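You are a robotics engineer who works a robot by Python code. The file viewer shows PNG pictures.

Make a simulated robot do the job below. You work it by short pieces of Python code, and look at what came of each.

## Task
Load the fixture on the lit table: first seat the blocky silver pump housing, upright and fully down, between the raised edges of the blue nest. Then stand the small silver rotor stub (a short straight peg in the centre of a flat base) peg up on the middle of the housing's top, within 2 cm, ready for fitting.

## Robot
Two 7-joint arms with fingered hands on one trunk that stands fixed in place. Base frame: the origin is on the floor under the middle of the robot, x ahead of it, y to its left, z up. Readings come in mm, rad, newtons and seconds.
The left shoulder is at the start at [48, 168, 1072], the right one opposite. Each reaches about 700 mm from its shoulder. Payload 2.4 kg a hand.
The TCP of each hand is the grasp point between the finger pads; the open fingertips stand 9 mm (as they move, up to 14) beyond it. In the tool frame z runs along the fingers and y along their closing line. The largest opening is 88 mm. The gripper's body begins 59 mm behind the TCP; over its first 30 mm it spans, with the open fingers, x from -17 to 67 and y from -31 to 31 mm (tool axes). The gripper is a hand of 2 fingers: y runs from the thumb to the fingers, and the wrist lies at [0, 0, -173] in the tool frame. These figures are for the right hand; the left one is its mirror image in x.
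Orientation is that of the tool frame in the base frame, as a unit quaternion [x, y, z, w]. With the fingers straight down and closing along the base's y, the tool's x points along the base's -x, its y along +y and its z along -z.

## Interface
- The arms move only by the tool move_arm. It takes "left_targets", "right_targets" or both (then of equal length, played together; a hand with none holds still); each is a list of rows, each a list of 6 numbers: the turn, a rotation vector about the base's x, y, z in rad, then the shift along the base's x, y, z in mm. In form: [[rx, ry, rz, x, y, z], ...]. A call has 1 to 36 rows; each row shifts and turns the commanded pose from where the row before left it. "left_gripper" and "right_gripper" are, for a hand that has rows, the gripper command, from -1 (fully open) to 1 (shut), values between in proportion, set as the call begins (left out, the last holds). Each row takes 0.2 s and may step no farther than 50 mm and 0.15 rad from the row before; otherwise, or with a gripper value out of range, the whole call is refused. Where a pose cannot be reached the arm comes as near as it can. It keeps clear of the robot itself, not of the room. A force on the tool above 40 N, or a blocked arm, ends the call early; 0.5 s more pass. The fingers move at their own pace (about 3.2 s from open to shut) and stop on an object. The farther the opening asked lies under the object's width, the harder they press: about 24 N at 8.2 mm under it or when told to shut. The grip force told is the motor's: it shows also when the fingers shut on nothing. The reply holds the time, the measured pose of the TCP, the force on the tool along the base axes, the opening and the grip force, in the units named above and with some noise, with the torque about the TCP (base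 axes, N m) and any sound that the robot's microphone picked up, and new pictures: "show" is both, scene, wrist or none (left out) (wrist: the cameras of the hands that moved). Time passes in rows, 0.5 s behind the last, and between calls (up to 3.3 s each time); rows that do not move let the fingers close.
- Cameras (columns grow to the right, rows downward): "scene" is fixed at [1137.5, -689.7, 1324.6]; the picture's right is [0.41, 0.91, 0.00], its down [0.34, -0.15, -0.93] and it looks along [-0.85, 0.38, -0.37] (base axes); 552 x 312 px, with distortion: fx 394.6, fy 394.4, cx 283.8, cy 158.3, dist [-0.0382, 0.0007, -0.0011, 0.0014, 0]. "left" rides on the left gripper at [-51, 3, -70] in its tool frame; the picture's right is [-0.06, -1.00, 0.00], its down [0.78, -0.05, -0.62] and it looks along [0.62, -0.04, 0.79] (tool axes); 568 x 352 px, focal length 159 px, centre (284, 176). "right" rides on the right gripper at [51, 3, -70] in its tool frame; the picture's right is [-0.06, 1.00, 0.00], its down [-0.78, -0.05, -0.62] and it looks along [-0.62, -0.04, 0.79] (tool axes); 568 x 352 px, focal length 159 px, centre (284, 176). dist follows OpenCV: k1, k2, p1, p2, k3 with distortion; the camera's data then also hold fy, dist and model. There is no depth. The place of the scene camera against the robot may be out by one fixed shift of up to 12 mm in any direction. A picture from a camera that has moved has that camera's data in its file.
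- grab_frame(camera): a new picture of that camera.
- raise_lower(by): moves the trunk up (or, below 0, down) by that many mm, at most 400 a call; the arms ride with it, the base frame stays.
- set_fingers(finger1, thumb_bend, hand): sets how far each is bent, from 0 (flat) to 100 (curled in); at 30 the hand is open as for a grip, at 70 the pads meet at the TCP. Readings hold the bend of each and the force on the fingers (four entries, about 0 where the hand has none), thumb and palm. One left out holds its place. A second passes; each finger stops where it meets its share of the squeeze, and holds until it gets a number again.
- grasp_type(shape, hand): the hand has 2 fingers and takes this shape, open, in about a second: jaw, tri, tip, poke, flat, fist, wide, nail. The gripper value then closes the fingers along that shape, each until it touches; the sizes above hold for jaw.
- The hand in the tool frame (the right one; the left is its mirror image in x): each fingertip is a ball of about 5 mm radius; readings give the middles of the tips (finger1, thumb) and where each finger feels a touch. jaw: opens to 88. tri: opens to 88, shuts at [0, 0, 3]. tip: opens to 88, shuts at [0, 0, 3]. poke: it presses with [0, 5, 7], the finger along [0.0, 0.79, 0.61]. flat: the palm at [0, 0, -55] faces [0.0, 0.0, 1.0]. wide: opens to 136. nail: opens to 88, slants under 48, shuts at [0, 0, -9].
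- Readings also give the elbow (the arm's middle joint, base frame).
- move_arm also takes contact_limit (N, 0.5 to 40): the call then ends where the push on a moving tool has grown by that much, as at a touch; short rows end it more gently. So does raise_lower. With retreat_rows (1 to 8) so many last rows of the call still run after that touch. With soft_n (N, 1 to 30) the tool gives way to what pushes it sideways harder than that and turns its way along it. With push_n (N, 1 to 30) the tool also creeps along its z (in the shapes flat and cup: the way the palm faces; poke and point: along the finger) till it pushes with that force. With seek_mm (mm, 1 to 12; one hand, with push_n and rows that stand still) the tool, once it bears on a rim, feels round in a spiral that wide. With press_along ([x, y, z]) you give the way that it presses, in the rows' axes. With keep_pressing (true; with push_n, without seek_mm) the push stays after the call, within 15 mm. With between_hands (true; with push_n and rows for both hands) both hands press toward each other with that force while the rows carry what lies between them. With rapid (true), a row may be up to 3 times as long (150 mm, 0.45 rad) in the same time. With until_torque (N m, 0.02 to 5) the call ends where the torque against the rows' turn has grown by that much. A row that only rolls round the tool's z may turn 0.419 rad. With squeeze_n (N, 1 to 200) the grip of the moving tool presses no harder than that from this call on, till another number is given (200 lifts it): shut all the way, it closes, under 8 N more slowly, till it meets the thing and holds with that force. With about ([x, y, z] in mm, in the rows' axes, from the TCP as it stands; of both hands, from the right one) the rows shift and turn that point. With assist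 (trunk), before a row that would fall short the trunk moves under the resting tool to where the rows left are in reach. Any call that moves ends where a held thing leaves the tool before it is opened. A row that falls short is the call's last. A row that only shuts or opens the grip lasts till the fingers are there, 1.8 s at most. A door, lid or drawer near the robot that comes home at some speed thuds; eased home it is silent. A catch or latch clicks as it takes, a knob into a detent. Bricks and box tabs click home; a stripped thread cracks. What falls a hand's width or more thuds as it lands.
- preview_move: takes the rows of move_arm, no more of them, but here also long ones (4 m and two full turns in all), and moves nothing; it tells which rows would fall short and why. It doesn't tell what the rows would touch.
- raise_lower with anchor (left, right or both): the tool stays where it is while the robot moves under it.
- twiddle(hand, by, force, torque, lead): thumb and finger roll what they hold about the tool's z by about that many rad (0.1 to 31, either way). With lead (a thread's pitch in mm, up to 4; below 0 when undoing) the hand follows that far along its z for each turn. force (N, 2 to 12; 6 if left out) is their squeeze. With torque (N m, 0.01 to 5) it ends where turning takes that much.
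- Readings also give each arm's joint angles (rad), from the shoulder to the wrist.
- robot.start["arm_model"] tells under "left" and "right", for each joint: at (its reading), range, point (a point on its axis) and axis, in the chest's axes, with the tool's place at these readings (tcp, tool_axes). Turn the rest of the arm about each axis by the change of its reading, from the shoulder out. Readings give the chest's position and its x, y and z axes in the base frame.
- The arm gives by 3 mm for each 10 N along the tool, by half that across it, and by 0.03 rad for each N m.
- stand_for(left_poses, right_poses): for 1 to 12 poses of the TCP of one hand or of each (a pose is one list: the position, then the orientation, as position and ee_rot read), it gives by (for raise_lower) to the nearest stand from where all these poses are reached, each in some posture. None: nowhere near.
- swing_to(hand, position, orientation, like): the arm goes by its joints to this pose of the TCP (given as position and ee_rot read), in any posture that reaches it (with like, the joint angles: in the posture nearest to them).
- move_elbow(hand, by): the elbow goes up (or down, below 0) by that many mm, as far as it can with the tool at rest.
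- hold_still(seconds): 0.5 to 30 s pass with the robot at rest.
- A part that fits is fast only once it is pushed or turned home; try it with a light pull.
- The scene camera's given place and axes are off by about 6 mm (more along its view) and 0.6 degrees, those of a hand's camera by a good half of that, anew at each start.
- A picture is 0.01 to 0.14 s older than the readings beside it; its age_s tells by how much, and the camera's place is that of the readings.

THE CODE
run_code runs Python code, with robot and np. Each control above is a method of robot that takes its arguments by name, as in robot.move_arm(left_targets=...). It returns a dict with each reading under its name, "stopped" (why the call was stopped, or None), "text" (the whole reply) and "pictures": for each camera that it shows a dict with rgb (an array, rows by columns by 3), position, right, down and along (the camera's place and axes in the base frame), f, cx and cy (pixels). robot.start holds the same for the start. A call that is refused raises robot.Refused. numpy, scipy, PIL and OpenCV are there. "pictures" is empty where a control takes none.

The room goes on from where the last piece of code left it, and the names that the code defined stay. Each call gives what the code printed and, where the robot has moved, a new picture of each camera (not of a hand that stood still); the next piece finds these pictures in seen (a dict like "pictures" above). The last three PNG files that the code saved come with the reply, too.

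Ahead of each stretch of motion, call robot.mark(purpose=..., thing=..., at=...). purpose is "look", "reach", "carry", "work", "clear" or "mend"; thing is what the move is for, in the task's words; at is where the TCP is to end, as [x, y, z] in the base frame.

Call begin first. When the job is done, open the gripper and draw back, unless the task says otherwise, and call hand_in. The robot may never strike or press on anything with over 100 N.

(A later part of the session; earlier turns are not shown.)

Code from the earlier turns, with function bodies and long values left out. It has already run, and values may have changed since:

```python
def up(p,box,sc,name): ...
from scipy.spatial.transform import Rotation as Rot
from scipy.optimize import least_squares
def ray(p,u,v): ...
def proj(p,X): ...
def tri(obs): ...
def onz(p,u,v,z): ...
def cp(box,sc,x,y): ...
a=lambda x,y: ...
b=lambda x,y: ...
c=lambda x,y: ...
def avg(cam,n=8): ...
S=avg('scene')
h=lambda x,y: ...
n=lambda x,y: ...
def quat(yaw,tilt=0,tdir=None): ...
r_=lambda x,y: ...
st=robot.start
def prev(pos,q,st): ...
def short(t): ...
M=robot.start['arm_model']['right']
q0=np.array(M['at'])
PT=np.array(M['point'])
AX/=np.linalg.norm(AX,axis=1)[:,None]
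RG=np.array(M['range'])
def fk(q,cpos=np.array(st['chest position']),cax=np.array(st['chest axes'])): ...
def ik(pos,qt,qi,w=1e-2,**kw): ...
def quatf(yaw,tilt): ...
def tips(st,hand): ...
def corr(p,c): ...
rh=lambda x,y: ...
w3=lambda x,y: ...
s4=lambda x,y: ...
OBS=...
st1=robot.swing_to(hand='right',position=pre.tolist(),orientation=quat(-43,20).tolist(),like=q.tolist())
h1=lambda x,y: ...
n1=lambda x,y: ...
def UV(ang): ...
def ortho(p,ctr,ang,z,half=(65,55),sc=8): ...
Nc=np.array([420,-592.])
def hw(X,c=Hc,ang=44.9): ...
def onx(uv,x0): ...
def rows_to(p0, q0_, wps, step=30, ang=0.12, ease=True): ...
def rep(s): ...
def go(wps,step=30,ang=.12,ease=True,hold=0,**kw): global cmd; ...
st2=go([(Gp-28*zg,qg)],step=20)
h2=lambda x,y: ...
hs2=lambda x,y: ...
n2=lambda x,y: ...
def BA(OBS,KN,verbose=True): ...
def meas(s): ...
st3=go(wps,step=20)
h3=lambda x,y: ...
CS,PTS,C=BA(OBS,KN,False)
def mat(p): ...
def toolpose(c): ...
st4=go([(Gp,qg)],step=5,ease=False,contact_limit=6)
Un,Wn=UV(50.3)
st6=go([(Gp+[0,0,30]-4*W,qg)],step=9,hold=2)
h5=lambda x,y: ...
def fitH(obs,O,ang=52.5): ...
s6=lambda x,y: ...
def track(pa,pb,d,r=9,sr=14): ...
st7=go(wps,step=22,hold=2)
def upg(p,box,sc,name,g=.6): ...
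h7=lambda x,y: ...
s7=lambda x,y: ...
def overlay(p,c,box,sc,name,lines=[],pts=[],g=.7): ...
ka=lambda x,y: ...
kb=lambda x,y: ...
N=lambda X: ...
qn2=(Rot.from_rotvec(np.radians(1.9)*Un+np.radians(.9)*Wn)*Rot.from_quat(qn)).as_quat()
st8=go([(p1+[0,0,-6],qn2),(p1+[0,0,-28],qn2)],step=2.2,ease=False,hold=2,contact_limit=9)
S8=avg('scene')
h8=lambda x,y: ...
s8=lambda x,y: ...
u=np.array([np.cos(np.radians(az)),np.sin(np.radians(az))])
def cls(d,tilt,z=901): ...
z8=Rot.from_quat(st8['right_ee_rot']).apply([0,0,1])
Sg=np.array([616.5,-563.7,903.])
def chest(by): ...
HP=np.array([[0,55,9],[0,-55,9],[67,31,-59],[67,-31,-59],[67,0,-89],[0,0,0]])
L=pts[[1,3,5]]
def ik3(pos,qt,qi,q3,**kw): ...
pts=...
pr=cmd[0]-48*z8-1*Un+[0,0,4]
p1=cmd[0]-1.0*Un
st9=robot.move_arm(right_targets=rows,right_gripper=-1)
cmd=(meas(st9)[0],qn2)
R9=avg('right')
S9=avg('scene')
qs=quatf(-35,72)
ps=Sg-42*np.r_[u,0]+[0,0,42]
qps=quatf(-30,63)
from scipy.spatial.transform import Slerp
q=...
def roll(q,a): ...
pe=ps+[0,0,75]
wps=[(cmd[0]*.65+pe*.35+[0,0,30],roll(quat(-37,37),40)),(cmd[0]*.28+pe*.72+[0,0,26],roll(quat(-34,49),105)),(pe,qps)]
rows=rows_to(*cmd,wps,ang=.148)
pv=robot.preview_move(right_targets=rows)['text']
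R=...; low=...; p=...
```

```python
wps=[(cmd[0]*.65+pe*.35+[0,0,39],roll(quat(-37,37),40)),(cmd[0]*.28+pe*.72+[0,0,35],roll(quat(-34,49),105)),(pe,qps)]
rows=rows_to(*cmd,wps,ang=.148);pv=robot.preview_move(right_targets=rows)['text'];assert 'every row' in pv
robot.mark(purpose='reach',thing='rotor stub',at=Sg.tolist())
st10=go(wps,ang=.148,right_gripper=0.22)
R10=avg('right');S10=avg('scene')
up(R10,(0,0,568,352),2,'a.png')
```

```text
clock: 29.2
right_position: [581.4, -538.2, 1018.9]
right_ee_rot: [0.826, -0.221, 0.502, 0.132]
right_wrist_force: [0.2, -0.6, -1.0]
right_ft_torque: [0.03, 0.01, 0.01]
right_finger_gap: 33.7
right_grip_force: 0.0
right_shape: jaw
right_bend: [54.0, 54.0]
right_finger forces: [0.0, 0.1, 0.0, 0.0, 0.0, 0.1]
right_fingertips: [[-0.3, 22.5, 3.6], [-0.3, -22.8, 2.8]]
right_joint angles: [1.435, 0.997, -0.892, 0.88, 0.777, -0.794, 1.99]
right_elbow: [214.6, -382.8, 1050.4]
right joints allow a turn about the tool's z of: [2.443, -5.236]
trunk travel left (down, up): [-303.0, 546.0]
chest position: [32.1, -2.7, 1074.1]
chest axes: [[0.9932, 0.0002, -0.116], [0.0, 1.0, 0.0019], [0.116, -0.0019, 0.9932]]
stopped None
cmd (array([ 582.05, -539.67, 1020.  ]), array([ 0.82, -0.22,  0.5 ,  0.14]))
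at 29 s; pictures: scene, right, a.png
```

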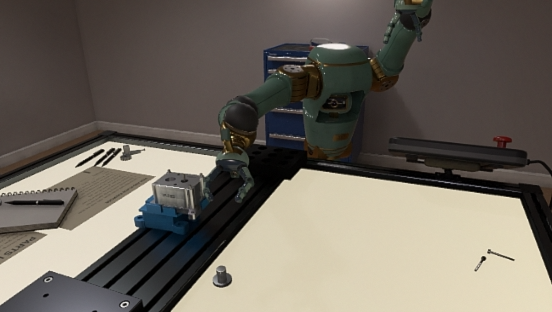

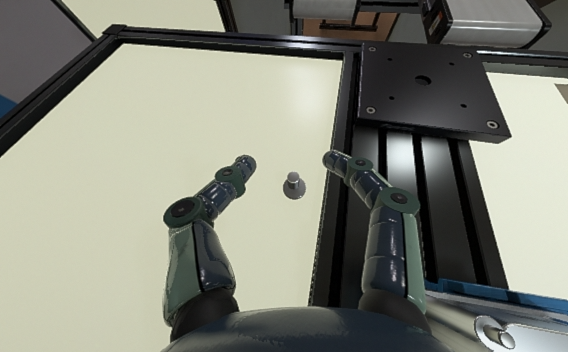

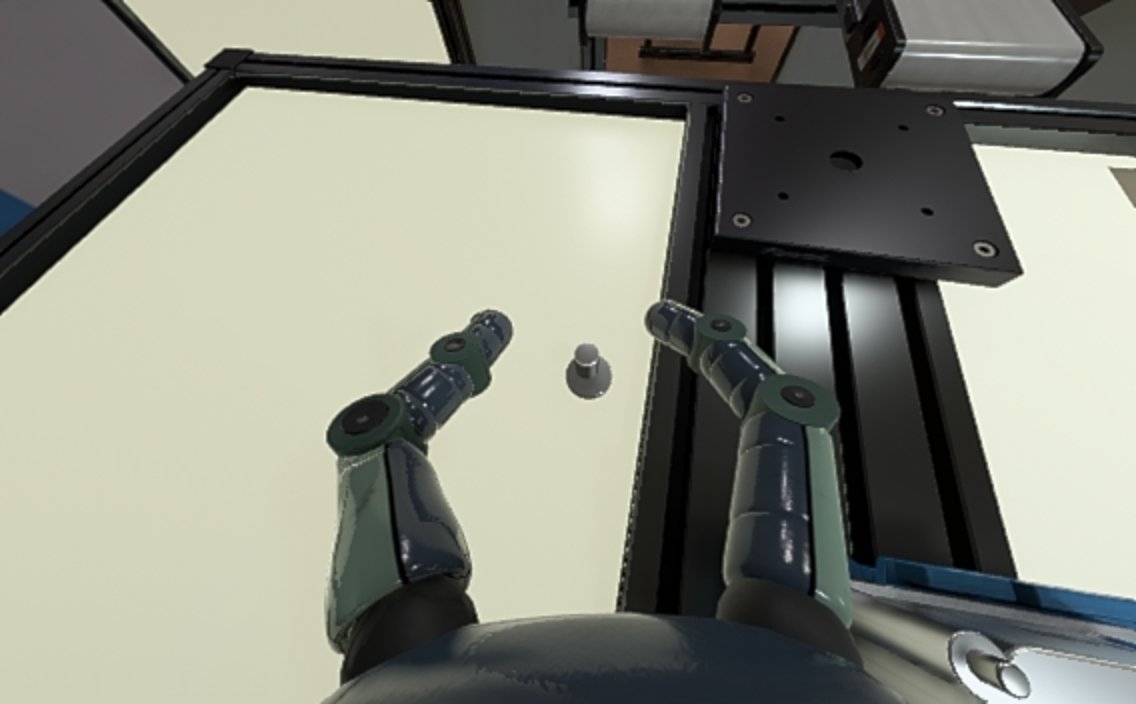

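```python
st11=robot.move_elbow(hand='right',by=80);rep(st11)
assert st11['right_elbow'][2]>1100
st12=robot.raise_lower(by=-75);print(st12['text'])
R12=avg('right');S12=avg('scene')
up(R12,(200,90,400,230),5,'a.png');upg(S12,(140,60,400,300),4,'c.png')
```

```text
clock: 31.1
right_position: [583.4, -540.3, 1021.2]
right_ee_rot: [0.825, -0.222, 0.502, 0.134]
right_wrist_force: [0.6, -0.2, -0.1]
right_ft_torque: [-0.04, -0.01, -0.03]
right_finger_gap: 33.7
right_grip_force: 0.2
right_shape: jaw
right_bend: [54.0, 54.0]
right_finger forces: [0.0, 0.0, 0.0, 0.1, 0.0, 0.1]
right_fingertips: [[-0.3, 22.5, 3.6], [-0.3, -22.8, 2.8]]
right_joint angles: [2.119, 0.97, -2.356, 0.864, 1.379, -0.424, 2.313]
right_elbow: [207.2, -381.0, 1127.4]
trunk travel left (down, up): [-303.0, 546.0]
chest position: [32.2, -1.7, 1075.0]
chest axes: [[0.9933, 0.0002, -0.1156], [0.0, 1.0, 0.0018], [0.1156, -0.0018, 0.9933]]
stopped None
clock: 33.5
left_position: [380.3, -33.1, 1149.5]
left_ee_rot: [-0.001, 1.0, 0.001, 0.0]
left_wrist_force: [-0.6, 1.0, 0.8]
left_ft_torque: [0.01, -0.01, 0.01]
left_finger_gap: 87.7
left_grip_force: 0.0
left_shape: jaw
left_bend: [30.0, 30.0]
left_finger forces: [0.0, 0.1, 0.1, 0.0, 0.1, 0.0]
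left_fingertips: [[0.4, 49.2, 3.1], [0.0, -49.7, 3.0]]
left_joint angles: [2.585, 0.003, -1.7, 0.885, -0.801, 1.997, -0.572]
left_elbow: [240.4, 141.1, 1203.6]
right_position: [582.4, -540.4, 960.9]
right_ee_rot: [0.825, -0.22, 0.502, 0.135]
right_wrist_force: [0.3, -0.9, 0.5]
right_ft_torque: [0.0, -0.02, 0.02]
right_finger_gap: 33.7
right_grip_force: 0.1
right_shape: jaw
right_bend: [54.0, 54.0]
right_finger forces: [0.0, 0.0, 0.0, 0.0, 0.0, 0.1]
right_fingertips: [[-0.3, 22.5, 3.6], [-0.3, -22.8, 2.8]]
right_joint angles: [1.573, 1.082, -1.087, 0.965, 0.855, -0.791, 2.066]
right_elbow: [208.8, -396.0, 989.9]
the right forearm leant on something, up to 82 N
trunk travel left (down, up): [-233.0, 617.0]
chest position: [44.5, -1.2, 1003.0]
chest axes: [[0.9866, 0.0003, -0.163], [0.0, 1.0, 0.0018], [0.163, -0.0018, 0.9866]]
hardest press of base, trunk or arm so far: 65 N
stops so far: 1
stopped: the arm was blocked (right forearm on something outside, right, 0.93 m up); the commanded pose is now the measured one
at 34 s; hardest press of base, trunk or arm so far: 65 N; pictures: scene, right, left, a.png, c.png
```

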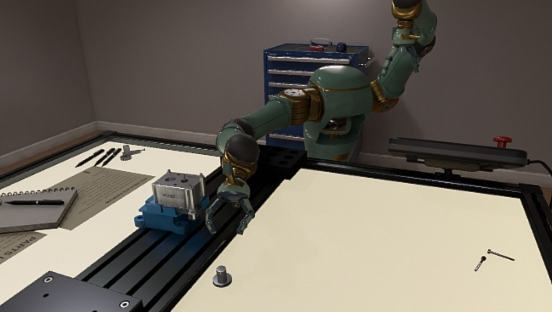

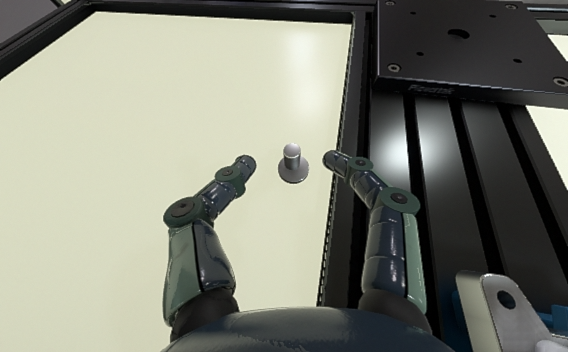

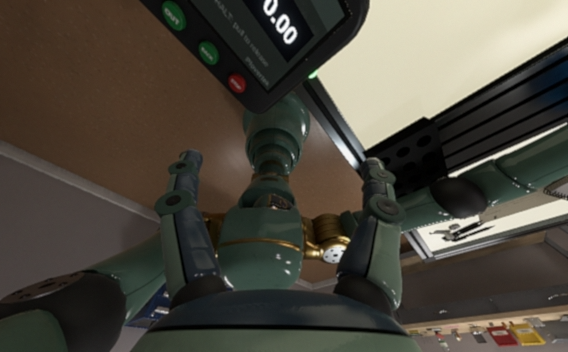

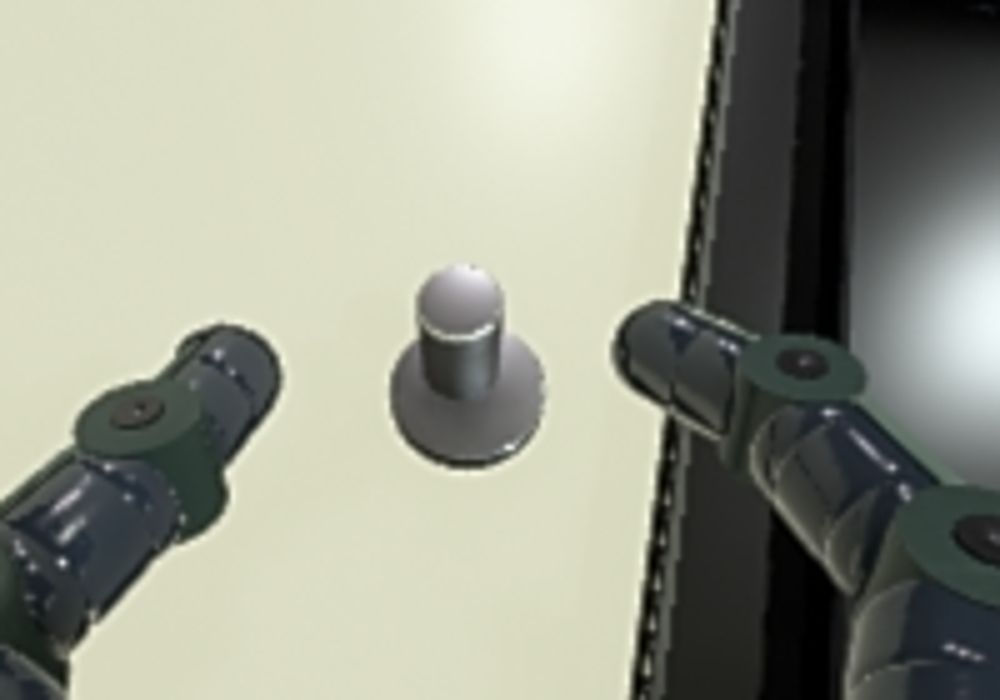

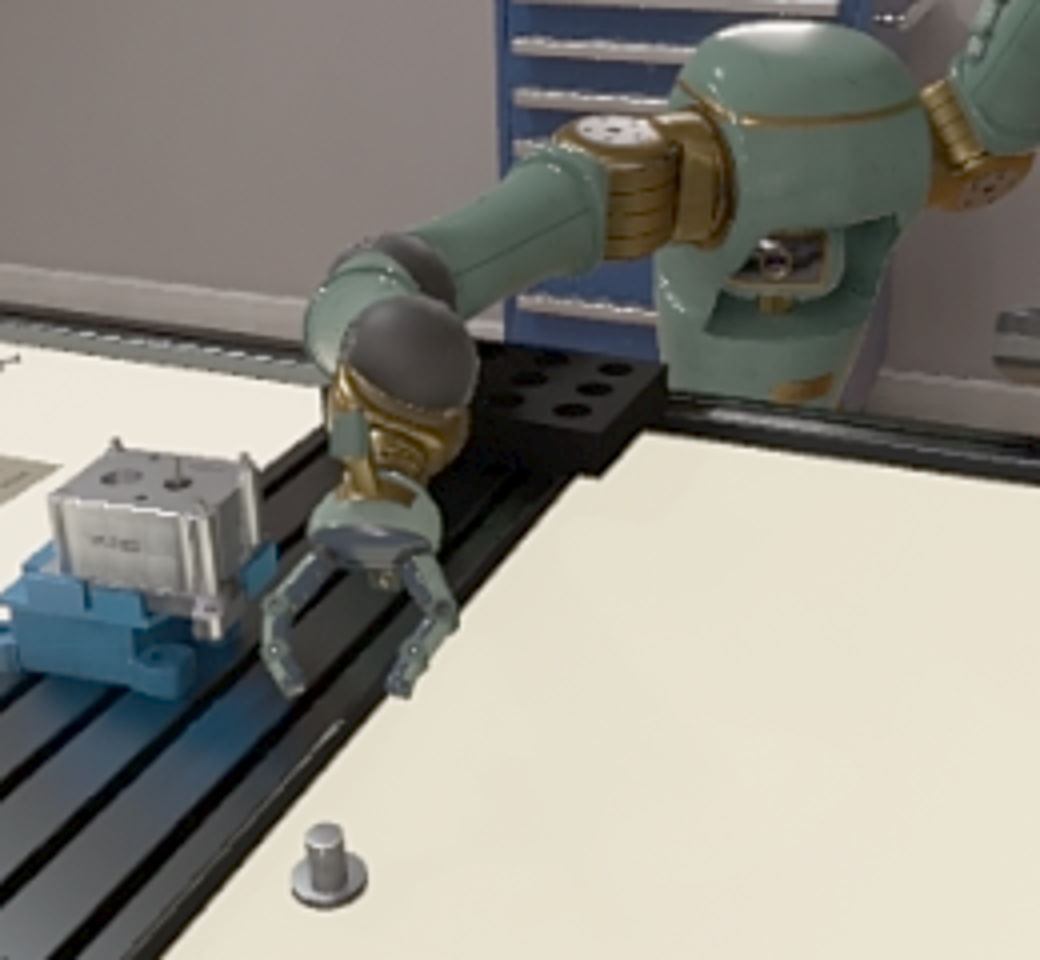

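```python
L12=avg('left');cl=corr(L12,CS[2])
def ck(s): return dict(cpos=np.array(s['chest position']),cax=np.array(s['chest axes']))
p,R,pts=fk(np.array(st12['right_joint angles']),**ck(st12));print(pts,p)
s7c=lambda x,y:cp((165,55),7,x,y)
BL=np.array([onz(C['S'],*s7c(*q),932) for q in [(395,718),(875,795),(995,675),(545,610),(395,718)]]);print(BL,PTS['blk1'],PTS['blk2'])
L=pts[[1,3,5]]
overlay(L12,cl,(350,140,568,270),5,'a.png',lines=[(L,(255,0,0)),(BL,(0,255,255))],g=.55)
overlay(S12,C['S'],(200,85,320,200),8,'b.png',lines=[(L,(255,0,0)),(BL,(0,255,255)),(L-[0,0,42],(255,255,0))],g=.5)
print('housing diff',np.abs(S12['rgb'].astype(int)-S9['rgb'])[168:235,135:208].mean())
pv=robot.preview_move(right_targets=[[0,0,0,5,-3,0]]);print(pv)
def nullv(q):
    p0,R0_,_=fk(q);J=[]
    for i in range(7):
        d=np.zeros(7);d[i]=1e-5;p,R,_=fk(q+d);J.append(np.r_[(p-p0)/1000,Rot.from_matrix(R@np.linalg.inv(R0_)).as_rotvec()]/1e-5)
    v=np.linalg.svd(np.array(J).T)[2][-1];return v*np.sign(v[2])
mid=RG.mean(1);hr=(RG[:,1]-RG[:,0])/2
for i,s_ in enumerate([st1,st2,st3,st4,st6,st7,st8,st9,st10,st11,st12]):
    q=np.array(s_['right_joint angles']);nv=nullv(q);print(q,nv,'mid',(nv@(q-mid)).round(2),'norm',(nv@((q-mid)/hr**2)).round(3),'cub',(nv@(((q-mid)/hr)**3/hr)).round(3))
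```

```text
[[  61.42 -103.1  1000.33]
 [  61.38 -167.2  1000.24]
 [  98.95 -238.81  994.23]
 [ 210.03 -394.48  989.34]
 [ 283.85 -433.76 1001.07]
 [ 446.63 -461.06 1040.7 ]
 [ 488.97 -485.46 1015.52]] [ 579.94 -537.94  961.46]
[[ 202.1 -439.9  932. ]
 [ 343.5 -310.3  932. ]
 [ 259.4 -219.1  932. ]
 [ 113.5 -350.4  932. ]
 [ 202.1 -439.9  932. ]] [ 342.12 -309.26  931.64] [ 203.88 -442.88  933.23]
housing diff 2.0182648401826486
{'stopped': None, 'text': 'every row is in reach\nright fingertips at the last pose, as now bent (base frame): [[579.0, -564.0, 958.0], [601.0, -525.0, 959.0]]', 'every row is in reach': '', 'right fingertips at the last pose, as now bent (base frame)': [[579.0, -564.0, 958.0], [601.0, -525.0, 959.0]], 'pictures': {}}
[ 1.86  1.11 -1.35  1.38  1.28 -1.76 -0.62] [-0.51 -0.05  0.76 -0.   -0.3  -0.24 -0.07] mid -1.43 norm -0.208 cub 0.005
[ 1.66  1.13 -1.39  1.39  1.16 -1.49 -0.56] [-0.53 -0.04  0.77 -0.   -0.27 -0.22 -0.1 ] mid -1.39 norm -0.205 cub -0.02
[ 1.65  0.88 -1.42  0.93  1.05 -1.18 -0.8 ] [-0.37 -0.04  0.78 -0.   -0.43 -0.22 -0.14] mid -1.46 norm -0.208 cub -0.044
[ 1.62  0.78 -1.41  0.7   1.08 -1.09 -0.91] [-0.28 -0.03  0.77 -0.   -0.52 -0.19 -0.12] mid -1.52 norm -0.212 cub -0.048
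[ 1.68  0.79 -1.39  0.75  1.06 -1.17 -0.9 ] [-0.3  -0.04  0.77 -0.   -0.51 -0.2  -0.12] mid -1.49 norm -0.209 cub -0.044
[ 1.76  1.3  -1.26  0.99  1.18 -1.35 -1.24] [-0.53 -0.04  0.79 -0.   -0.26 -0.14 -0.06] mid -1.5 norm -0.244 cub -0.038
[ 1.69  1.31 -1.26  0.99  1.22 -1.31 -1.22] [-0.53 -0.04  0.79 -0.   -0.26 -0.15 -0.05] mid -1.49 norm -0.238 cub -0.037
[ 1.78  1.36 -1.21  1.11  1.18 -1.47 -1.19] [-0.57 -0.05  0.78 -0.   -0.21 -0.13 -0.05] mid -1.45 norm -0.243 cub -0.032
[ 1.44  1.   -0.89  0.88  0.78 -0.79  1.99] [-0.34 -0.15  0.81  0.   -0.34 -0.18 -0.25] mid -1.51 norm -0.199 cub -0.038
[ 2.12  0.97 -2.36  0.86  1.38 -0.42  2.31] [-0.3   0.17  0.79 -0.   -0.42 -0.25 -0.12] mid -3.0 norm -0.452 cub -0.302
[ 1.57  1.08 -1.09  0.96  0.85 -0.79  2.07] [-0.42 -0.1   0.81 -0.   -0.28 -0.18 -0.22] mid -1.71 norm -0.243 cub -0.052
at 34 s; hardest press of base, trunk or arm so far: 65 N; pictures: scene, a.png, b.png
```

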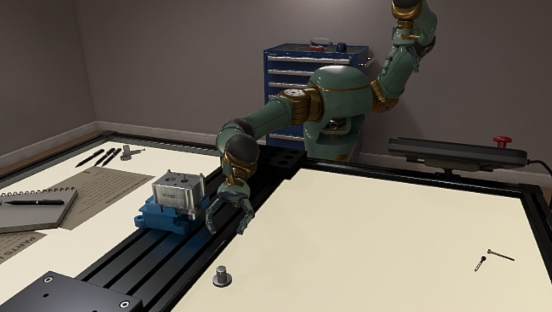

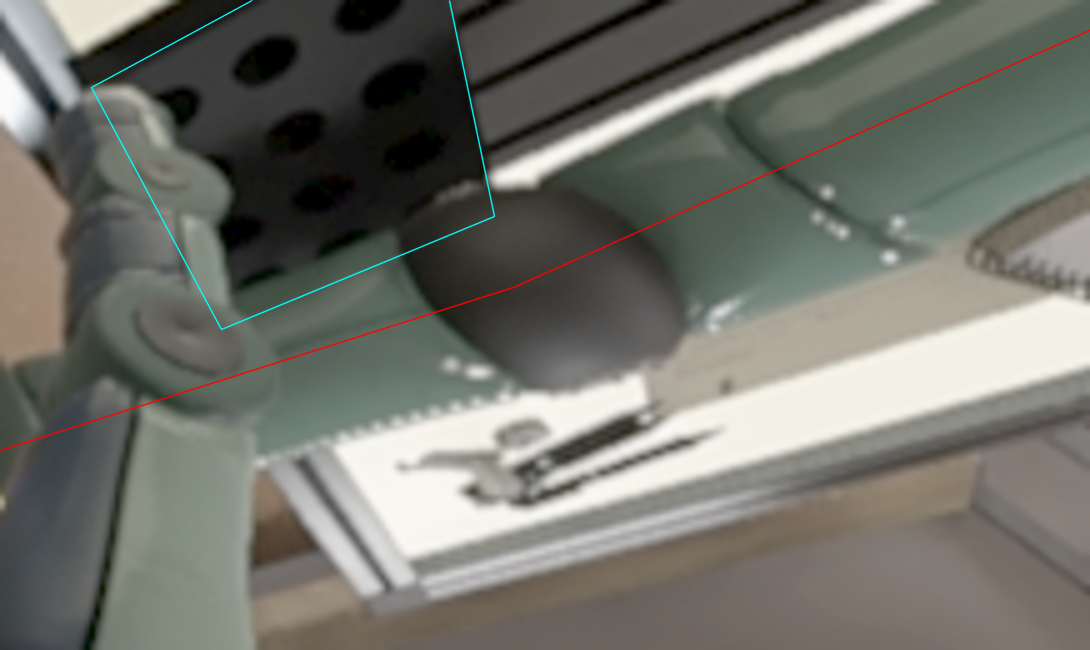

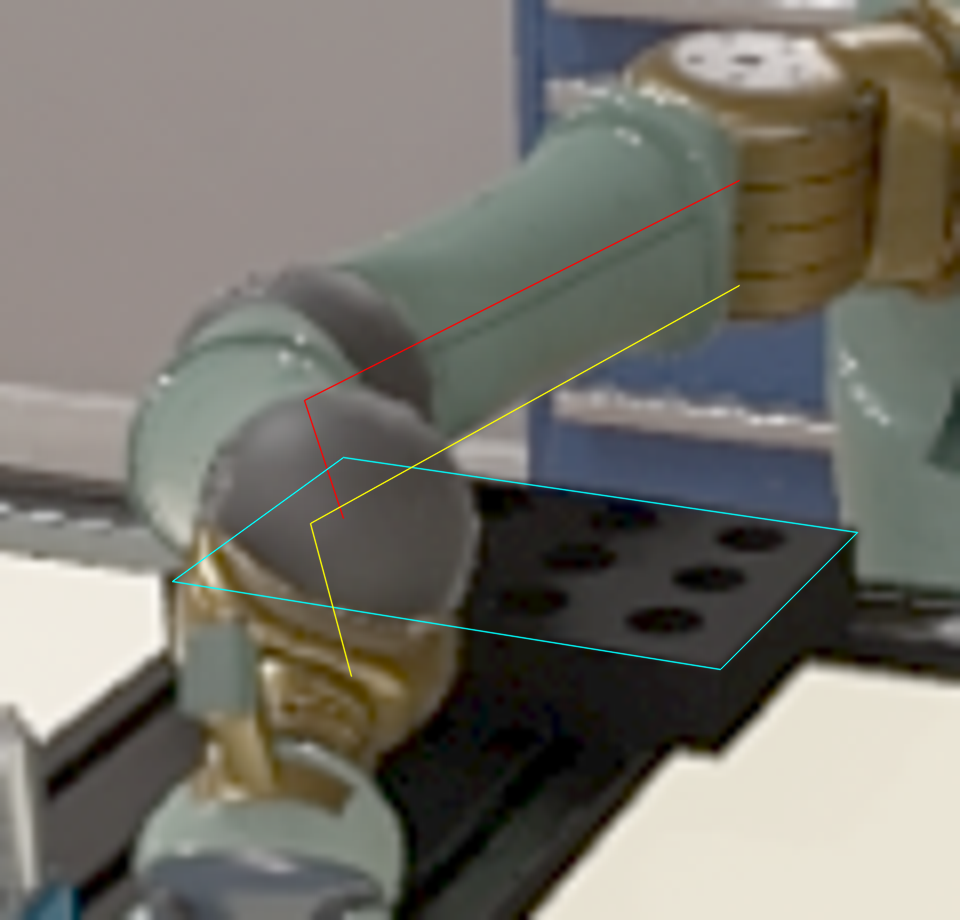

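```python
def jac(q,**kw):
    p0,R0_,_=fk(q,**kw);J=[]
    for i in range(7):
        d=np.zeros(7);d[i]=1e-5;p,R,_=fk(q+d,**kw);J.append(np.r_[(p-p0)/1000,Rot.from_matrix(R@np.linalg.inv(R0_)).as_rotvec()]/1e-5)
    return np.array(J).T
def minnorm(q,rows,n=4):
    q=np.array(q,float)
    for r in rows:
        for k in range(n): q=q+np.linalg.pinv(jac(q))@np.r_[np.array(r[3:])/1000,r[:3]]/n
    return q
seq=[st1,st2,st3,st4,st6,st7,st8,st9]
for sa,sb in zip(seq[:-1],seq[1:]):
    print(minnorm(sa['right_joint angles'],rows_to(*meas(sa),[meas(sb)],step=10)),sb['right_joint angles'])
print(minnorm(st9['right_joint angles'],rows_to(meas(st9)[0],qn2,wps,ang=.1)),st10['right_joint angles'])
# elbow shape in the start picture
q=np.array(st['right_joint angles']);p,R,pts=fk(q);ax=jac(q)[3:,3]
overlay(S,C['S'],(188,10,248,70),15,'a.png',lines=[([pts[3]-60*ax,pts[3]+60*ax],(255,255,0))],pts=[pts[3]+t*ax for t in (-60,-50,-40,0,40,50,60)],g=.6)
print('mm per crop px',(pts[3]-C['S']['position'])@C['S']['along']/394.6/15)
```

```text
[ 1.68  1.13 -1.42  1.4   1.17 -1.48 -0.55] [1.663, 1.131, -1.389, 1.391, 1.161, -1.492, -0.559]
[ 1.65  0.88 -1.41  0.93  1.05 -1.19 -0.8 ] [1.651, 0.88, -1.421, 0.93, 1.054, -1.183, -0.799]
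[ 1.62  0.78 -1.41  0.71  1.08 -1.09 -0.9 ] [1.618, 0.775, -1.405, 0.698, 1.079, -1.091, -0.908]
[ 1.68  0.78 -1.4   0.73  1.07 -1.16 -0.91] [1.679, 0.794, -1.393, 0.752, 1.065, -1.173, -0.904]
[ 1.8   1.3  -1.31  0.98  1.19 -1.35 -1.24] [1.763, 1.304, -1.264, 0.986, 1.178, -1.353, -1.236]
[ 1.7   1.31 -1.28  0.99  1.23 -1.31 -1.21] [1.691, 1.309, -1.264, 0.988, 1.223, -1.311, -1.215]
[ 1.79  1.37 -1.23  1.13  1.18 -1.47 -1.18] [1.778, 1.36, -1.211, 1.114, 1.18, -1.471, -1.185]
[ 1.42  1.   -0.87  0.88  0.77 -0.79  1.99] [1.435, 0.997, -0.892, 0.88, 0.777, -0.794, 1.99]
mm per crop px 0.1829444898742089
at 34 s; hardest press of base, trunk or arm so far: 65 N; pictures: a.png
```

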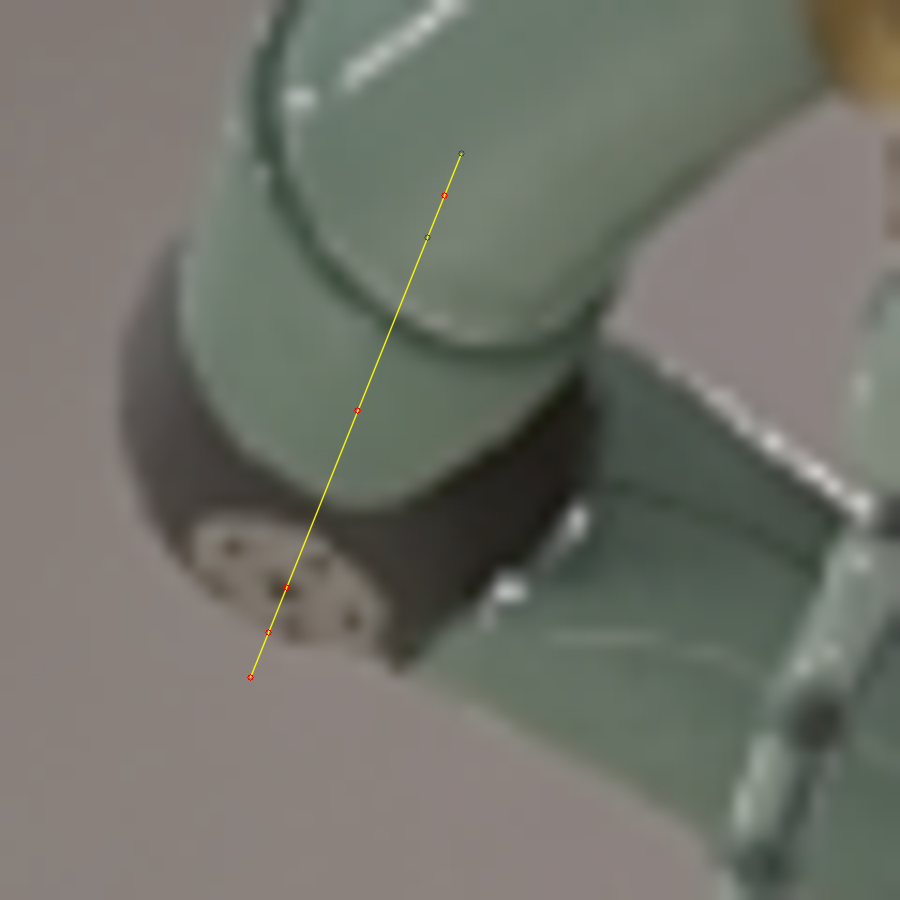

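```python
def use(side):
    global M,q0,PT,AX,RG
    M=robot.start['arm_model'][side];q0=np.array(M['at']);PT=np.array(M['point']);AX=np.array(M['axis']);AX/=np.linalg.norm(AX,axis=1)[:,None];RG=np.array(M['range'])
use('left')
qa=np.array(st10['left_joint angles']);qb=np.array(st12['left_joint angles']);p,R,_=fk(qb,**ck(st12))
print('left minnorm',ik(p,Rot.from_matrix(R).as_quat(),qa,w=.5,**ck(st12))[0],qb)
for q3 in (-1.9,-2.1,-2.3): print(ik3(p,Rot.from_matrix(R).as_quat(),qb,q3,**ck(st12)))
use('right')
c10=corr(R10,CS[1]);c12=corr(R12,CS[1]);c9=corr(R9,CS[1]);k12=lambda x,y:cp((200,90),5,x,y)
up(R10,(270,160,320,210),16,'a.png');up(R12,(268,136,318,190),16,'b.png')
top=[(C[v],*uv) for v,uv in OBS['stubtop'].items()]
print(tri(top+[(c12,*k12(461,300)),(c10,293.2,176.8)]))
print('top',onz(c12,*k12(461,300),911),onz(c10,293.2,176.8,911),'dia',np.linalg.norm(onz(c12,*k12(417,305),911)-onz(c12,*k12(505,300),911)))
print('base',onz(c12,*k12(467,390),885.9),'dia',np.linalg.norm(onz(c12,*k12(389,397),885.9)-onz(c12,*k12(546,392),885.9)))
print('rail edge',[onz(c12,*p,882) for p in [(343,90),(326.5,228),(317,303)]])
for s_ in (st4,st10,st11,st12): print('fk-read',fk(np.array(s_['right_joint angles']),**ck(s_))[0]-s_['right_position'])
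```

```text
left minnorm [ 2.61 -0.   -1.75  0.89 -0.76  1.98 -0.59] [ 2.58  0.   -1.7   0.89 -0.8   2.   -0.57]
(array([ 2.67, -0.02, -1.9 ,  0.89, -0.63,  1.93, -0.65]), np.float64(9.188935288659519e-08))
(array([ 2.76, -0.06, -2.1 ,  0.89, -0.46,  1.88, -0.74]), np.float64(1.9178000573751773e-07))
(array([ 2.83, -0.11, -2.3 ,  0.89, -0.29,  1.84, -0.84]), np.float64(3.1381311185372793e-07))
(array([ 617.6, -564.4,  911. ]), [0.5, 0.8, 0.6, 0.2, 0.2, 1.7, 0.3])
top [ 619.2 -565.7  911. ] [ 617.5 -564.1  911. ] dia 15.98812058998808
base [ 614.  -563.6  885.9] dia 32.48199501262193
rail edge [array([ 677. , -683.9,  882. ]), array([ 548.2, -556.7,  882. ]), array([ 508.6, -517.1,  882. ])]
fk-read [-2.11  1.96  2.11]
fk-read [-2.22  0.18  3.91]
fk-read [-3.17  1.98  1.69]
fk-read [-2.46  2.46  0.56]
at 34 s; hardest press of base, trunk or arm so far: 65 N; pictures: a.png, b.png
```

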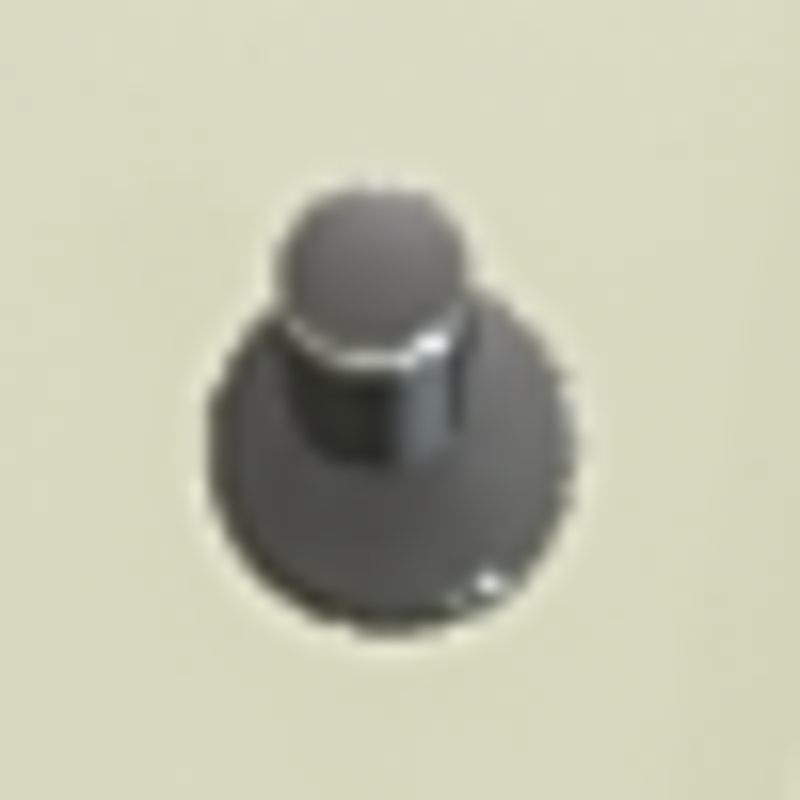

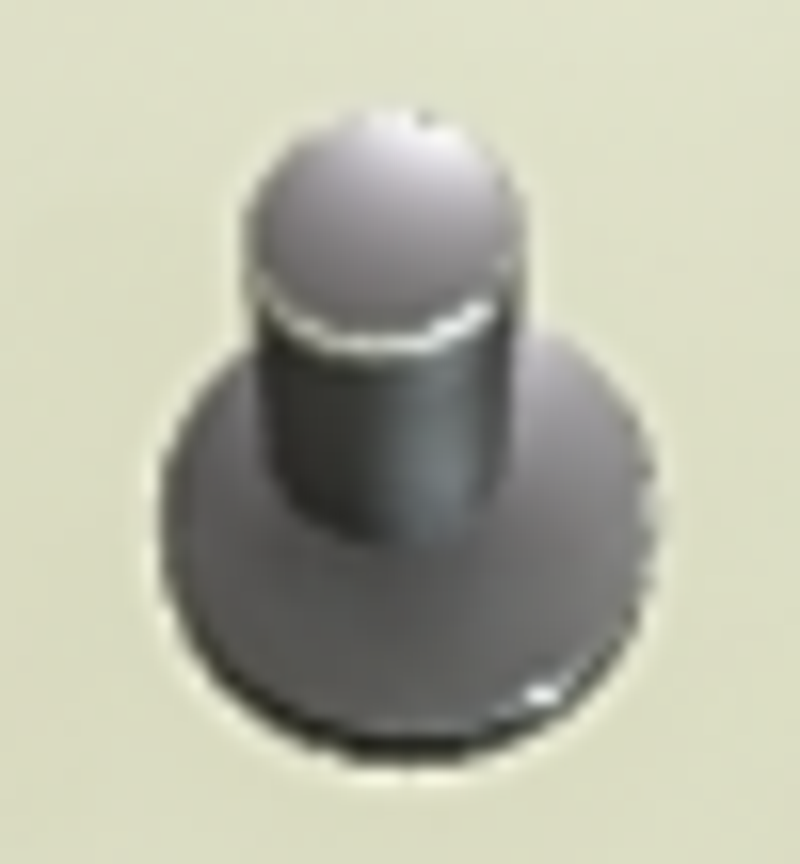

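```python
peg=np.array([618,-564.7,903.5]);bias=np.array([-2.5,1.6,2.]);K=ck(st12)
for tilt in (68,70,72,74):
  for yaw in (-35,-31):
    qs=quatf(yaw,tilt);zs=Rot.from_quat(qs).apply([0,0,1]);Sg=peg-2.5*zs
    for q3 in (-2.2,-2.35):
        q,e=ik3(Sg+bias,qs,np.array([1.85,.8,q3,.5,1.2,-.25,2.6]),q3,**K);pts=fk(q,**K)[2];print(tilt,yaw,q,round(e,1),pts[3].round(),pts[5].round())
qs=quatf(-31.5,71);zs=Rot.from_quat(qs).apply([0,0,1]);Sg=peg-2.5*zs
p1=Sg-12*zs+[0,0,10]
qa=np.array(st12['right_joint angles']);qb,e=ik3(p1+bias,qs,np.array([1.85,.8,-2.3,.5,1.2,-.25,2.6]),-2.3,**K);print(qb,e)
for t in np.linspace(0,1,9):
    p,R,pts=fk(qa+(qb-qa)*t,**K);print(p-bias,pts[3].round(),pts[5].round(),(p+R@np.array([-8,43,-35])).round())
qf=minnorm(qb,[[0,0,0]+list(Sg-p1)],20);print(qf,fk(qf,**K)[2][3])
```

```text
68 -35 [ 1.82  0.81 -2.2   0.45  1.41 -0.27  2.33] 0.0 [ 265. -347. 1002.] [ 482. -470.  971.]
68 -35 [ 1.85  0.79 -2.35  0.45  1.52 -0.24  2.34] 0.0 [ 267. -345. 1005.] [ 482. -470.  971.]
68 -31 [ 1.81  0.82 -2.2   0.43  1.75 -0.23  1.96] 0.0 [ 263. -349. 1001.] [ 476. -479.  971.]
68 -31 [ 1.84  0.8  -2.35  0.43  1.91 -0.2   1.93] 0.0 [ 265. -348. 1004.] [ 476. -479.  971.]
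70 -35 [ 1.82  0.83 -2.2   0.51  1.17 -0.25  2.56] 0.0 [ 261. -351. 1003.] [ 480. -469.  966.]
70 -35 [ 1.86  0.81 -2.35  0.51  1.24 -0.22  2.61] 0.0 [ 263. -349. 1007.] [ 480. -469.  966.]
70 -31 [ 1.82  0.84 -2.2   0.49  1.49 -0.19  2.22] 0.0 [ 259. -354. 1001.] [ 474. -478.  966.]
70 -31 [ 1.85  0.82 -2.35  0.49  1.61 -0.15  2.22] 0.0 [ 261. -352. 1005.] [ 474. -478.  966.]
72 -35 [ 1.82  0.84 -2.2   0.54  0.93 -0.24  2.79] 0.0 [ 259. -354. 1002.] [ 479. -467.  960.]
72 -35 [ 1.86  0.82 -2.35  0.54  0.96 -0.21  2.89] 0.0 [ 261. -352. 1007.] [ 479. -467.  960.]
72 -31 [ 1.82  0.86 -2.2   0.53  1.17 -0.16  2.53] 0.0 [ 256. -357. 1001.] [ 472. -477.  960.]
72 -31 [ 1.86  0.84 -2.35  0.53  1.2  -0.13  2.62] 0.0 [ 258. -355. 1005.] [ 472. -477.  960.]
74 -35 [ 1.81  0.85 -2.19  0.57  0.71 -0.24  3.  ] 0.3 [ 257. -356. 1000.] [ 477. -467.  954.]
74 -35 [ 1.83  0.83 -2.28  0.54  0.79 -0.21  3.  ] 1.9 [ 260. -353. 1002.] [ 478. -467.  955.]
74 -31 [ 1.82  0.87 -2.2   0.56  0.81 -0.15  2.89] 0.0 [ 253. -360. 1000.] [ 471. -476.  954.]
74 -31 [ 1.85  0.85 -2.33  0.55  0.8  -0.12  3.  ] 0.6 [ 256. -357. 1004.] [ 471. -477.  954.]
[ 1.97  0.94 -2.3   0.74  0.91 -0.25  2.81] 2.417090066111896e-06
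[ 582.44 -539.54  959.46] [ 210. -394.  989.] [ 447. -461. 1041.] [ 528. -558.  971.]
[ 592.06 -534.28  946.77] [ 216. -391.  992.] [ 456. -455. 1026.] [ 538. -552.  957.]
[ 599.49 -531.13  935.69] [ 220. -388.  996.] [ 463. -450. 1013.] [ 545. -549.  946.]
[ 604.88 -530.21  926.5 ] [ 225. -384.  999.] [ 468. -448. 1002.] [ 550. -547.  936.]
[ 608.39 -531.55  919.51] [ 229. -381. 1003.] [ 470. -448.  992.] [ 553. -548.  928.]
[ 610.17 -535.12  914.97] [ 232. -379. 1008.] [ 471. -451.  984.] [ 555. -552.  923.]
[ 610.35 -540.78  913.13] [ 234. -376. 1013.] [ 470. -455.  979.] [ 555. -557.  920.]
[ 609.04 -548.34  914.17] [ 236. -374. 1018.] [ 468. -462.  976.] [ 554. -565.  921.]
[ 606.31 -557.54  918.22] [ 238. -373. 1024.] [ 464. -471.  977.] [ 551. -574.  924.]
[ 1.87  0.83 -2.39  0.53  1.3  -0.14  2.56] [ 258.52 -354.16 1007.84]
at 34 s; hardest press of base, trunk or arm so far: 65 N; pictures: none, as the robot has not moved
```

```python
qs=quatf(-34,69);zs=Rot.from_quat(qs).apply([0,0,1]);Sg=peg-2.5*zs
cmd=meas(st12)
qf,e=ik3(Sg+bias,qs,np.array([1.85,.8,-2.3,.5,1.2,-.25,2.6]),-2.33,**K)
qb=minnorm(qf,rows_to(Sg,qs,[cmd],step=4,ease=False));zb=fk(qb,**K)[2][3][2];print(qf,qb,zb)
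robot.mark(purpose='mend',thing='rotor stub',at=cmd[0].tolist())
st13=robot.move_elbow(hand='right',by=float(zb-990));rep(st13)
assert st13['right_elbow'][2]>1045 and not st13['stopped']
robot.mark(purpose='reach',thing='rotor stub',at=Sg.tolist())
cmd=meas(st13)
f_=.25
st14=go([(cmd[0]+(Sg-cmd[0])*f_,Slerp([0,1],Rot.from_quat([cmd[1],qs]))(f_).as_quat())],step=20,ease=False)
```

```text
[ 1.85  0.81 -2.33  0.48  1.44 -0.22  2.4 ] [ 2.26  1.   -2.4   0.93  1.36 -0.46  2.33] 1063.2174474514077
clock: 35.3
right_position: [582.7, -540.6, 960.9]
right_ee_rot: [0.825, -0.221, 0.503, 0.134]
right_wrist_force: [0.7, -0.8, -0.6]
right_ft_torque: [-0.02, 0.03, 0.01]
right_finger_gap: 33.7
right_grip_force: 0.2
right_shape: jaw
right_bend: [54.0, 54.0]
right_finger forces: [0.0, 0.0, 0.0, 0.0, 0.1, 0.1]
right_fingertips: [[-0.3, 22.5, 3.6], [-0.3, -22.8, 2.8]]
right_joint angles: [2.239, 1.031, -2.347, 0.963, 1.283, -0.476, 2.356]
right_elbow: [206.1, -391.5, 1059.4]
trunk travel left (down, up): [-233.0, 617.0]
chest position: [44.7, -1.3, 1003.0]
chest axes: [[0.9866, 0.0003, -0.163], [0.0, 1.0, 0.0019], [0.163, -0.0018, 0.9866]]
hardest press of base, trunk or arm so far: 65 N
stops so far: 1
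stopped None
clock: 36.0
right_position: [590.3, -545.3, 948.9]
right_ee_rot: [0.817, -0.225, 0.511, 0.145]
right_wrist_force: [0.0, 0.1, -0.9]
right_ft_torque: [0.0, 0.0, 0.01]
right_finger_gap: 33.7
right_grip_force: 0.1
right_shape: jaw
right_bend: [54.0, 54.0]
right_finger forces: [0.1, 0.0, 0.0, 0.1, 0.0, 0.0]
right_fingertips: [[-0.3, 22.5, 3.6], [-0.3, -22.8, 2.8]]
right_joint angles: [2.169, 1.0, -2.342, 0.906, 1.23, -0.424, 2.431]
right_elbow: [216.4, -385.1, 1051.8]
right joints allow a turn about the tool's z of: [0.698, -5.411]
trunk travel left (down, up): [-233.0, 617.0]
chest position: [44.8, -1.3, 1003.0]
chest axes: [[0.9866, 0.0003, -0.1631], [0.0, 1.0, 0.0019], [0.1631, -0.0018, 0.9866]]
hardest press of base, trunk or arm so far: 65 N
stops so far: 1
stopped None
cmd (array([ 591.04, -546.3 ,  946.77]), array([ 0.82, -0.23,  0.51,  0.14]))
at 36 s; hardest press of base, trunk or arm so far: 65 N; pictures: scene, right
```

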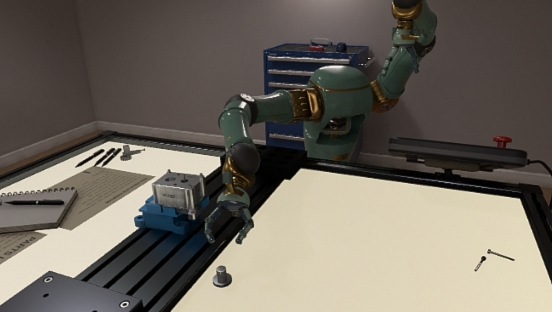

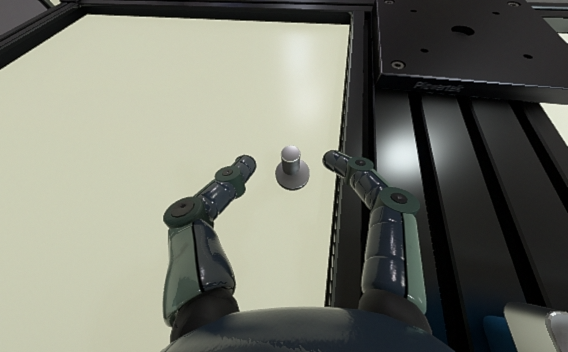

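```python
wps=[(Sg-7*zs+[0,0,6],qs)]
pv=robot.preview_move(right_targets=rows_to(*cmd,wps+[(Sg,qs)],step=8))['text'];print(pv);assert 'every row' in pv
st15=go(wps,step=8)
R15=avg('right');S15=avg('scene');c15=corr(R15,CS[1])
up(R15,(215,95,375,225),7,'a.png');upg(S15,(170,160,290,300),7,'c.png')
```

```text
every row is in reach
right fingertips at the last pose, as now bent (base frame): [[606.0, -584.0, 902.0], [630.0, -546.0, 903.0]]
clock: 38.4
right_position: [610.8, -561.0, 913.5]
right_ee_rot: [0.789, -0.241, 0.54, 0.168]
right_wrist_force: [0.5, -0.3, 0.1]
right_ft_torque: [0.0, -0.01, -0.03]
right_finger_gap: 33.7
right_grip_force: 0.0
right_shape: jaw
right_bend: [54.0, 54.0]
right_finger forces: [0.0, 0.0, 0.1, 0.0, 0.0, 0.1]
right_fingertips: [[-0.3, 22.5, 3.6], [-0.3, -22.8, 2.8]]
right_joint angles: [1.857, 0.906, -2.075, 0.639, 1.031, -0.328, 2.555]
right_elbow: [247.8, -365.5, 1012.5]
right joints allow a turn about the tool's z of: [0.524, -5.76]
trunk travel left (down, up): [-233.0, 617.0]
chest position: [44.8, -1.3, 1003.0]
chest axes: [[0.9866, 0.0003, -0.1632], [0.0, 1.0, 0.0019], [0.1632, -0.0018, 0.9866]]
hardest press of base, trunk or arm so far: 65 N
stops so far: 1
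stopped None
cmd (array([ 610.65, -559.74,  912.9 ]), array([ 0.79, -0.24,  0.54,  0.17]))
at 38 s; hardest press of base, trunk or arm so far: 65 N; pictures: scene, right, a.png, c.png
```

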